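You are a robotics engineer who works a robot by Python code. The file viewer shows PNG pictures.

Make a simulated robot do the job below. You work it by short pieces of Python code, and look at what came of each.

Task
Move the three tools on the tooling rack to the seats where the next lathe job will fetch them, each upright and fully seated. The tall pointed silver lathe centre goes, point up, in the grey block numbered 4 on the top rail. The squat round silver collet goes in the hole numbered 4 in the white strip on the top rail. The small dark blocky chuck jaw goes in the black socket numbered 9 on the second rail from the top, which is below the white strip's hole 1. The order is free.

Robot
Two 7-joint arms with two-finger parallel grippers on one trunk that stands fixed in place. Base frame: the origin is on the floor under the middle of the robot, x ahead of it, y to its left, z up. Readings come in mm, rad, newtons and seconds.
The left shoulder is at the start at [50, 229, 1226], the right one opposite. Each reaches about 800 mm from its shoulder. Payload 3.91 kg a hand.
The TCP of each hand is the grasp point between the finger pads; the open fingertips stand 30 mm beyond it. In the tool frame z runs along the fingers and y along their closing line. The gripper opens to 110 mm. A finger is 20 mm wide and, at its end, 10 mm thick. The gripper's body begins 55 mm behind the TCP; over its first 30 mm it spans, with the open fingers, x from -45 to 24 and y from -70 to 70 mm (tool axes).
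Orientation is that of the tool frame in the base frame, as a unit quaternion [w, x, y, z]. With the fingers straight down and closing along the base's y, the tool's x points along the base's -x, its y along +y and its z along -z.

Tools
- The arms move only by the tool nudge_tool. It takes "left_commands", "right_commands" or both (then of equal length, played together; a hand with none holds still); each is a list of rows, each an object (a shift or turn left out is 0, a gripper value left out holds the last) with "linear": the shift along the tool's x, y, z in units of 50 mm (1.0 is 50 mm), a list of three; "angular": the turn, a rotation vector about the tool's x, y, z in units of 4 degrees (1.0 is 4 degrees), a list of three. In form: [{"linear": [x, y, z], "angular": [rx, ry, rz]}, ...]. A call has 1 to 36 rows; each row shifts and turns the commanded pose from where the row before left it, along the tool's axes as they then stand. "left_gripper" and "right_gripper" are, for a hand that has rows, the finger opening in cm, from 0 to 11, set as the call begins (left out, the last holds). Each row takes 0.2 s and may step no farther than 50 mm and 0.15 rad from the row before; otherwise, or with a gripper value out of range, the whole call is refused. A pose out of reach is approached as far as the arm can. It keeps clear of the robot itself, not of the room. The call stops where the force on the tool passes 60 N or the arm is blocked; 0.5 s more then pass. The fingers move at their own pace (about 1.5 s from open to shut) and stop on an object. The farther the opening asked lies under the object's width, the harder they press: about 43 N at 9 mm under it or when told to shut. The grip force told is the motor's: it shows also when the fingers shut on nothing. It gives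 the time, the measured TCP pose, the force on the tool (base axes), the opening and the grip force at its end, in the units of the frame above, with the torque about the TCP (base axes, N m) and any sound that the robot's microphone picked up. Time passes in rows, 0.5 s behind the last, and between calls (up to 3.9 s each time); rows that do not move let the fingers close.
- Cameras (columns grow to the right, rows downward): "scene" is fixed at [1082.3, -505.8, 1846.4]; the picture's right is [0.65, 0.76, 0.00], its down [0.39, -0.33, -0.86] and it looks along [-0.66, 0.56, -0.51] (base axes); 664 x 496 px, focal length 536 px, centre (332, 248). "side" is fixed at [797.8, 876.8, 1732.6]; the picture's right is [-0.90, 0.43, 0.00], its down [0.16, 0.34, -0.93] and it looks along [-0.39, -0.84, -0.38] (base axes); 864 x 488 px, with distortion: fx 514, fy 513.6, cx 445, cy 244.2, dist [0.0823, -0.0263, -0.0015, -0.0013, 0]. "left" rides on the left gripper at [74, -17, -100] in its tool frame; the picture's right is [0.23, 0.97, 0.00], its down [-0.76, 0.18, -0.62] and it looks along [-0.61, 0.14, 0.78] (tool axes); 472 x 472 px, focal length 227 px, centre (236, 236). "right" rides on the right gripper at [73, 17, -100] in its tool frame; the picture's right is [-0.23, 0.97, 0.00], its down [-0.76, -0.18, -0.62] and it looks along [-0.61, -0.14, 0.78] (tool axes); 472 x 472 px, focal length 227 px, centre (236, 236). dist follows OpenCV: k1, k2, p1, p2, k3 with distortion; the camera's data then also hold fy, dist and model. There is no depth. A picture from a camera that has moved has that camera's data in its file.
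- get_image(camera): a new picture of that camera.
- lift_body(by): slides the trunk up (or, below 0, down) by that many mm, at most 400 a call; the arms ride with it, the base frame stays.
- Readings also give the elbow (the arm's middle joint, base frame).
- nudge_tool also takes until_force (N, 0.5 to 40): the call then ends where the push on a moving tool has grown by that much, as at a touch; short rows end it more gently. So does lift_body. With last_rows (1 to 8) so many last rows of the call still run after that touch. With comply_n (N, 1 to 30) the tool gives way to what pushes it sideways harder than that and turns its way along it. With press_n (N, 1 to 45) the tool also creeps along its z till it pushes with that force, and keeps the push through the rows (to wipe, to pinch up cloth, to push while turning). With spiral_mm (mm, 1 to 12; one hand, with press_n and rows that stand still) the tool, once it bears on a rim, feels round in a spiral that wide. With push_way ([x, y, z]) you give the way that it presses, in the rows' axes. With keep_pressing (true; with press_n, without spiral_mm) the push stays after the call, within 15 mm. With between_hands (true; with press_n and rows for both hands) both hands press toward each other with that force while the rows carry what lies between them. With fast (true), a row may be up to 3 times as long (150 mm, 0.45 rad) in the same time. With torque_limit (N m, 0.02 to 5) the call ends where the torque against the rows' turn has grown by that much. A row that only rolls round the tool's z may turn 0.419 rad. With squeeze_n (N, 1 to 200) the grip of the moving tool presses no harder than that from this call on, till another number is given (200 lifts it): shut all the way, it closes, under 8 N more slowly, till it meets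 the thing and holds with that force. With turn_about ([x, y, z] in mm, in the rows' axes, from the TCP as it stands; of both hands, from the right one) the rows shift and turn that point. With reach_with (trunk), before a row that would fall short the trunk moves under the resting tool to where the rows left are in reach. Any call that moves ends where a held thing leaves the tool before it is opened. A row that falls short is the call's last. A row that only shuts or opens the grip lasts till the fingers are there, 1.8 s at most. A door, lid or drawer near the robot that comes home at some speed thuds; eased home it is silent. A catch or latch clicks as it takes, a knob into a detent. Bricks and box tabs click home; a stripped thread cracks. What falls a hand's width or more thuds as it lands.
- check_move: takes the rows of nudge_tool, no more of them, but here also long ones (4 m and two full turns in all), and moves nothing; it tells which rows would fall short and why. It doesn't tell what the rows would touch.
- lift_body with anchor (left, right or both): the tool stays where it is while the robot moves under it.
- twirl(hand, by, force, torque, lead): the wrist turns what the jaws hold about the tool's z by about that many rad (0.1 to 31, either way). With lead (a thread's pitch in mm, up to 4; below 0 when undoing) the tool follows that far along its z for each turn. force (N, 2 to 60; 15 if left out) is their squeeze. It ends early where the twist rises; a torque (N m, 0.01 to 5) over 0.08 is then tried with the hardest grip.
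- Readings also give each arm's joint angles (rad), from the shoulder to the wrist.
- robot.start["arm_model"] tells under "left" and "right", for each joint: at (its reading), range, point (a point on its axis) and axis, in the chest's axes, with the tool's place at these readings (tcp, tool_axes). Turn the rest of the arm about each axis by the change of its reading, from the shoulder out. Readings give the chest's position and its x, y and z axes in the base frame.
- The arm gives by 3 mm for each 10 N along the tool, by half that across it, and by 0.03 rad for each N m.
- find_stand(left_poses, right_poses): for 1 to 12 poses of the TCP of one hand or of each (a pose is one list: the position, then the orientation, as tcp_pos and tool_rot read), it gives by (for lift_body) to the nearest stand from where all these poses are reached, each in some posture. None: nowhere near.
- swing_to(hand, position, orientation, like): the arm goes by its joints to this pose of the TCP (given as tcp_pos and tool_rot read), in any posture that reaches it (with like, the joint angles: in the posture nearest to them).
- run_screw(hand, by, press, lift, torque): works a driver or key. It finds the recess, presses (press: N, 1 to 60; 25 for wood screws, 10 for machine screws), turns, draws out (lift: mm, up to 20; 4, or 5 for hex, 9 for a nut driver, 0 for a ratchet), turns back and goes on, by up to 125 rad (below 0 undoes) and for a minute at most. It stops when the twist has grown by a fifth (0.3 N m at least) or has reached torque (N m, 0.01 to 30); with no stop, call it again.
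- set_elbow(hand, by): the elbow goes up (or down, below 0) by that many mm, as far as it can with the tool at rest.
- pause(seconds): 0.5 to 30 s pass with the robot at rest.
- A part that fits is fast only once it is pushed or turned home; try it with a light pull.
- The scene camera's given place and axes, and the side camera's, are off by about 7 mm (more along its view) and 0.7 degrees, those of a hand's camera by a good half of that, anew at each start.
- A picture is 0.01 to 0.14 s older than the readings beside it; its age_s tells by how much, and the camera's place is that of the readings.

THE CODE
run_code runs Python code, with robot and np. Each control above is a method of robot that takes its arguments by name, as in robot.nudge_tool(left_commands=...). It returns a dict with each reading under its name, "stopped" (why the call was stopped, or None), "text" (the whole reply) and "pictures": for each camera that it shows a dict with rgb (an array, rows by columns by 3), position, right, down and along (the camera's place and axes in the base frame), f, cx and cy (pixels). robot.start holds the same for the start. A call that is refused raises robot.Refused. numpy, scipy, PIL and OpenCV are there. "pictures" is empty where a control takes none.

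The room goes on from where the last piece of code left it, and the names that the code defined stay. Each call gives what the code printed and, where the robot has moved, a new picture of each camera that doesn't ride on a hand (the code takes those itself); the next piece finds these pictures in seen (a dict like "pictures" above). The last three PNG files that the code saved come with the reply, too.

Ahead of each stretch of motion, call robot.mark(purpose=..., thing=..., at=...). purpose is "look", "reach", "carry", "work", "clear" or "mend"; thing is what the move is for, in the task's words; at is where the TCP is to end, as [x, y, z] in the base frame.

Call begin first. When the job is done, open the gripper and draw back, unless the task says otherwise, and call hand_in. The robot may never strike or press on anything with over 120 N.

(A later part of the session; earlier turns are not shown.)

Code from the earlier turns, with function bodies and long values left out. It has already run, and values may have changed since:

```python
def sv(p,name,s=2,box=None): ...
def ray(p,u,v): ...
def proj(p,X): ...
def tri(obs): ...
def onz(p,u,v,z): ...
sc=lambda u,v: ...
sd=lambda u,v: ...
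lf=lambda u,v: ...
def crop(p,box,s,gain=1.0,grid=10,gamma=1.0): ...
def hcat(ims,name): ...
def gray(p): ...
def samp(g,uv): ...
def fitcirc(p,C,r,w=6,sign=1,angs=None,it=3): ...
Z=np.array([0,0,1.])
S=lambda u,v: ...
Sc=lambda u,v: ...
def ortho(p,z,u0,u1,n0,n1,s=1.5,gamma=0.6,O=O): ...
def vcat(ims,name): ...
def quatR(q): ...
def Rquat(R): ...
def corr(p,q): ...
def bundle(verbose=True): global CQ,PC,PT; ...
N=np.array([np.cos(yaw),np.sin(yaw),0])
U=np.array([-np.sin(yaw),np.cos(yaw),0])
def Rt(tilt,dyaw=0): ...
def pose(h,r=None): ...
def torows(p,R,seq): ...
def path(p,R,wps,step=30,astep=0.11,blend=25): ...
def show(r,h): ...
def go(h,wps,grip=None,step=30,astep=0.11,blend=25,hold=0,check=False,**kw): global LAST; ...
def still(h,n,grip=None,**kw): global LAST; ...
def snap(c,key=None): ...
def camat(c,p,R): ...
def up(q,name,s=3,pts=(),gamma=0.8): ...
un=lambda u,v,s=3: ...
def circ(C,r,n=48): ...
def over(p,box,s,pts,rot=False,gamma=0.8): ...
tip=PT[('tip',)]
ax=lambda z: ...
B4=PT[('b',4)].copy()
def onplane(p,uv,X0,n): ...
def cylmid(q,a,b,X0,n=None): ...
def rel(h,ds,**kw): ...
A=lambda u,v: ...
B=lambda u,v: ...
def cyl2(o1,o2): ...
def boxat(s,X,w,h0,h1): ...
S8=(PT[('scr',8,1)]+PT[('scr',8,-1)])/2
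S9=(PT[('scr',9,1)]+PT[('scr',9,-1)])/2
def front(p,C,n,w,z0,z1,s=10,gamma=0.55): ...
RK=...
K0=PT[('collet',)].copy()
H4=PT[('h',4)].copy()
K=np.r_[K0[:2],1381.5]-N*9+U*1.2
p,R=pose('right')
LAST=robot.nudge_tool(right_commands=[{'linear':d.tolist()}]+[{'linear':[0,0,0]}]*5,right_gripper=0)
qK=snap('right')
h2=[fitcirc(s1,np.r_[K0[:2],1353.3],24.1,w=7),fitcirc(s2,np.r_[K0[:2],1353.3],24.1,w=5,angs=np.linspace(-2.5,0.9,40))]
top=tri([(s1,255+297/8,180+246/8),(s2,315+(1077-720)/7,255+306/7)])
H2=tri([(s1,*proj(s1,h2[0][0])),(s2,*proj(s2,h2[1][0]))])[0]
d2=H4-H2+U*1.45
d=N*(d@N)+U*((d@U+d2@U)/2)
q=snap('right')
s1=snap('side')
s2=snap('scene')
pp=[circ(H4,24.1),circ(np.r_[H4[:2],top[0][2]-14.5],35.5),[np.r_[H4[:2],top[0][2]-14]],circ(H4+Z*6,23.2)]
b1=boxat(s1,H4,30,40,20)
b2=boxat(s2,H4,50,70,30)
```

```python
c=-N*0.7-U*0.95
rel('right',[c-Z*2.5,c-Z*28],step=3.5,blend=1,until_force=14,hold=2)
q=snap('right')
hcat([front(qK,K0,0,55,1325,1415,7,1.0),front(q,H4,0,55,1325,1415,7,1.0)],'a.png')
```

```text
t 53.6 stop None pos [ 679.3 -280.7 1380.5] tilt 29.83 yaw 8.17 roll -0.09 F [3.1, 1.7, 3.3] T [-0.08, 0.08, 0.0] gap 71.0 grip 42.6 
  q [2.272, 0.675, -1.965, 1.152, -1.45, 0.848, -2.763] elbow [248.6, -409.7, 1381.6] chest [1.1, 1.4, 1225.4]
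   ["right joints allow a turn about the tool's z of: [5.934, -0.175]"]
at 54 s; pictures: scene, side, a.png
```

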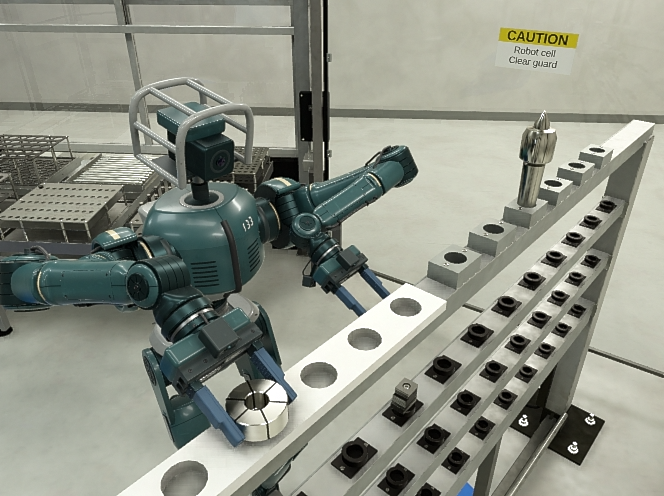

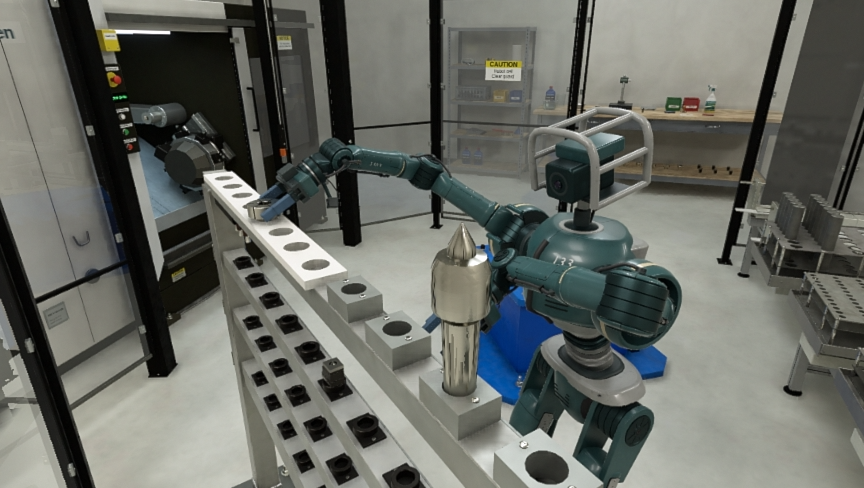

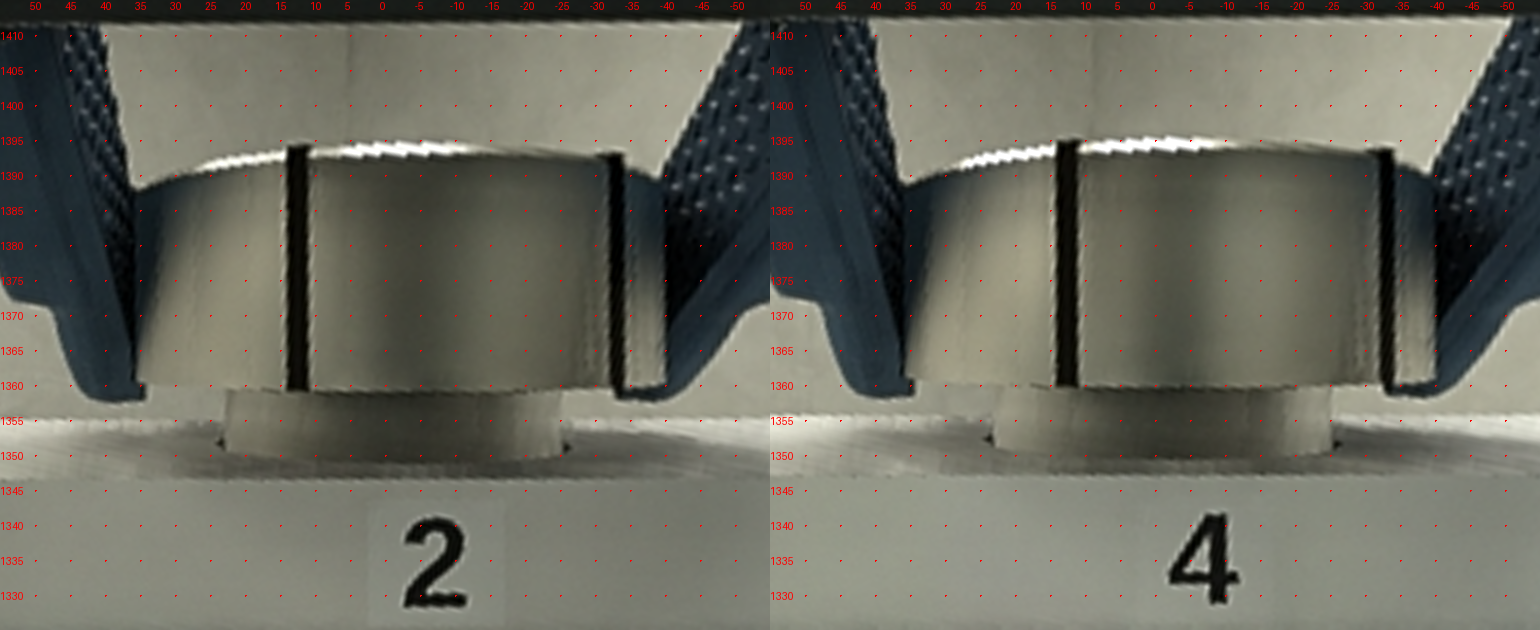

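```python
p,R=pose('right');e=p-N*150+Z*50
robot.mark(purpose='clear',thing='collet',at=e.tolist())
still('right',2,grip=10)
if LAST['right_finger_gap']>92:
    go('right',[(e,pose('right')[1])],step=30)
q=snap('right');up(q,'a.png',2,pts=circ(np.r_[H4[:2],K0[2]-0.5],35.5))
s1=snap('side');s2=snap('scene')
pp=[[np.r_[H4[:2],K0[2]]],[PT[('jaw',)]+S9-S8],[np.r_[B4[:2],tip[2]]]]
over(s1,(220,170,520,440),4,pp).save('b.png');over(s2,(200,95,600,460),3,pp).save('c.png')
```

```text
t 56.2 stop None pos [ 679.5 -280.9 1379.1] tilt 29.84 yaw 8.26 roll -0.15 F [0.6, -0.2, -1.3] T [-0.03, -0.02, 0.01] gap 100.1 grip 0.1 
  q [2.269, 0.675, -1.963, 1.15, -1.45, 0.846, -2.766] elbow [248.0, -406.8, 1383.5] chest [0.9, 1.2, 1225.3]
   ["right joints allow a turn about the tool's z of: [5.934, -0.175]"]
t 58.1 stop None pos [ 532.1 -302.7 1427. ] tilt 29.83 yaw 8.22 roll 0.01 F [0.3, 0.3, 0.1] T [0.0, 0.02, -0.01] gap 100.1 grip 0.0 
  q [2.601, 0.995, -1.953, 1.639, -1.499, 1.103, -2.604] elbow [148.6, -480.1, 1379.3] chest [-0.4, -0.3, 1224.9]
   ["right joints allow a turn about the tool's z of: [5.585, -0.349]"]
at 58 s; pictures: scene, side, a.png, b.png, c.png
```

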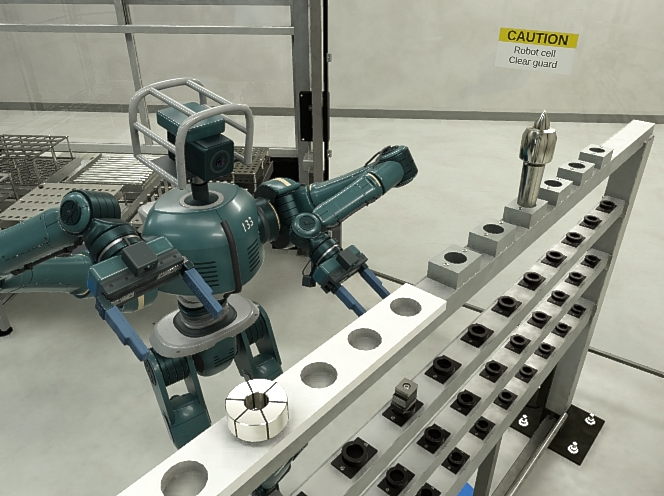

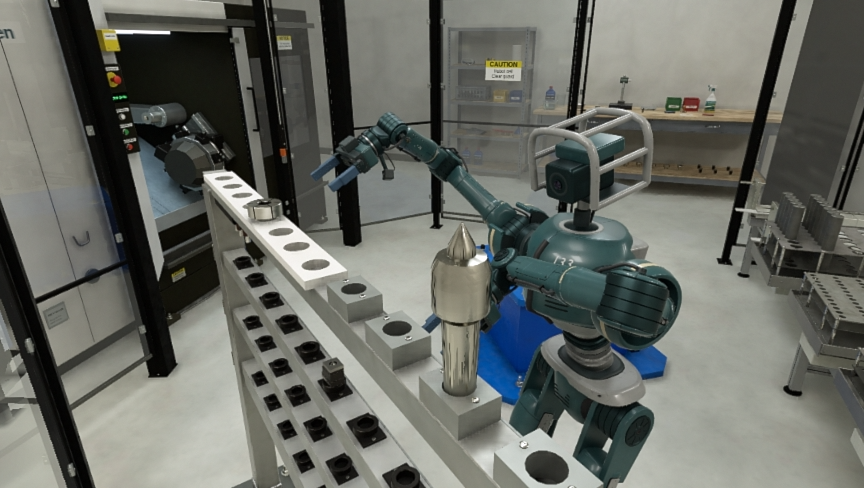

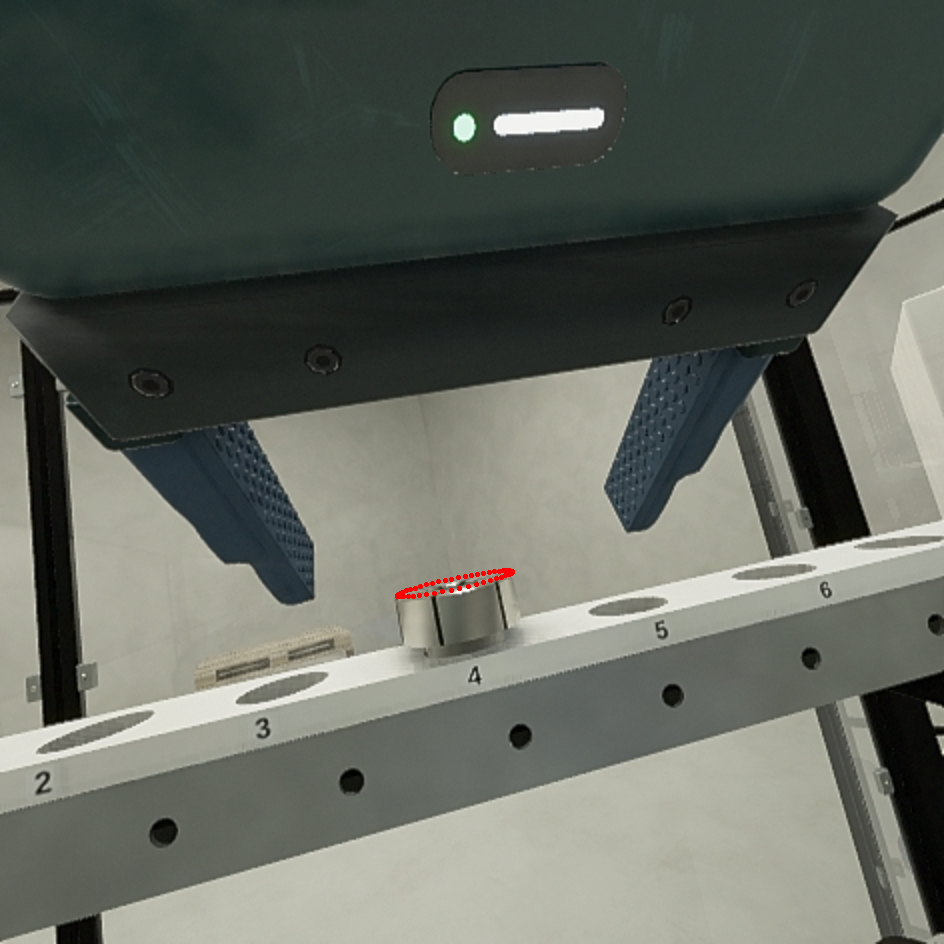

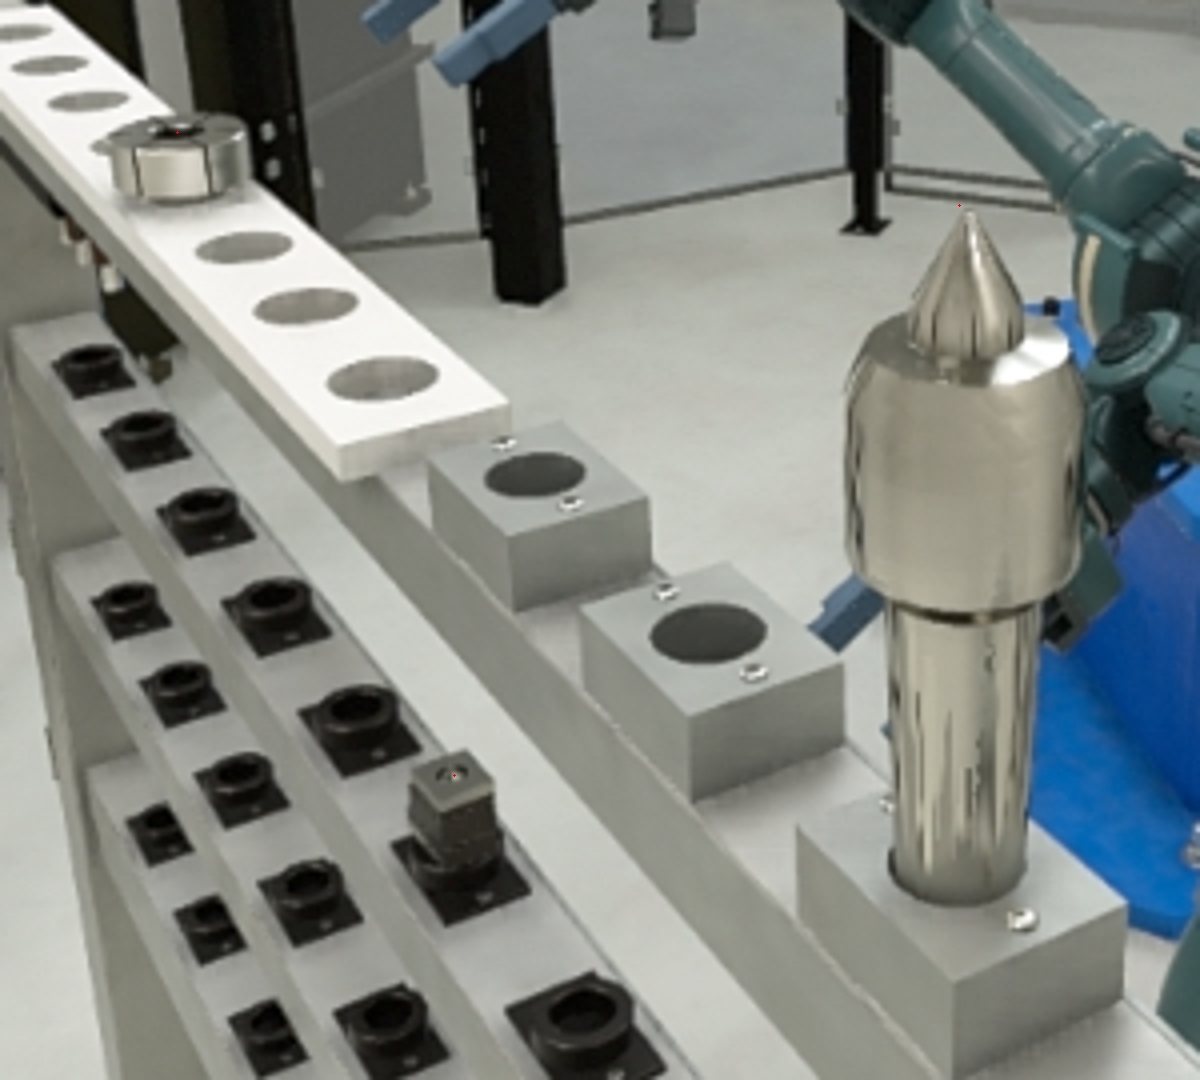

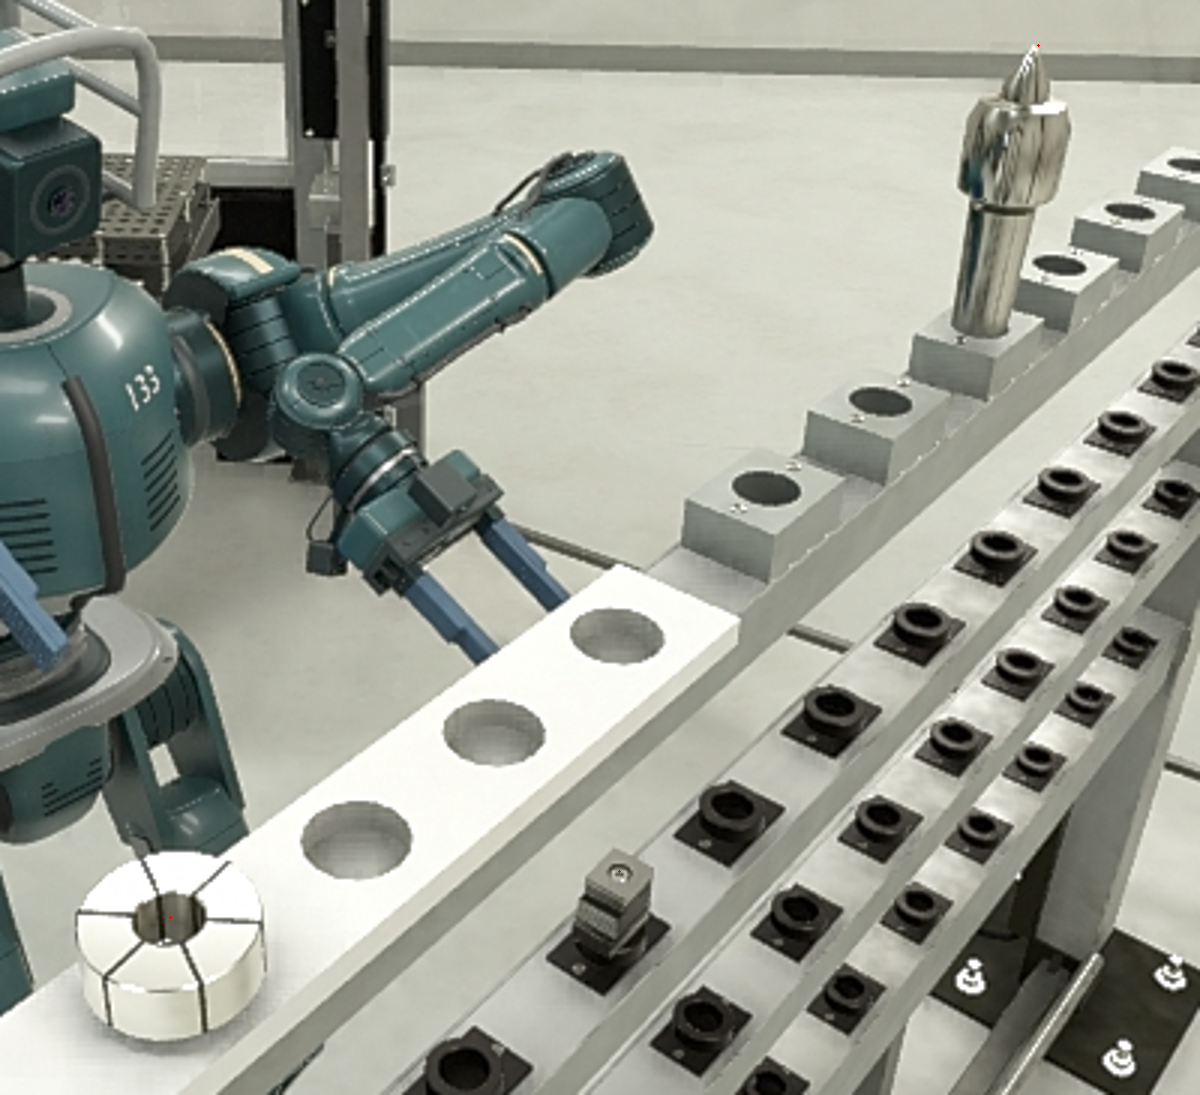

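Request:
hand_in()

```text
Handed in.
```

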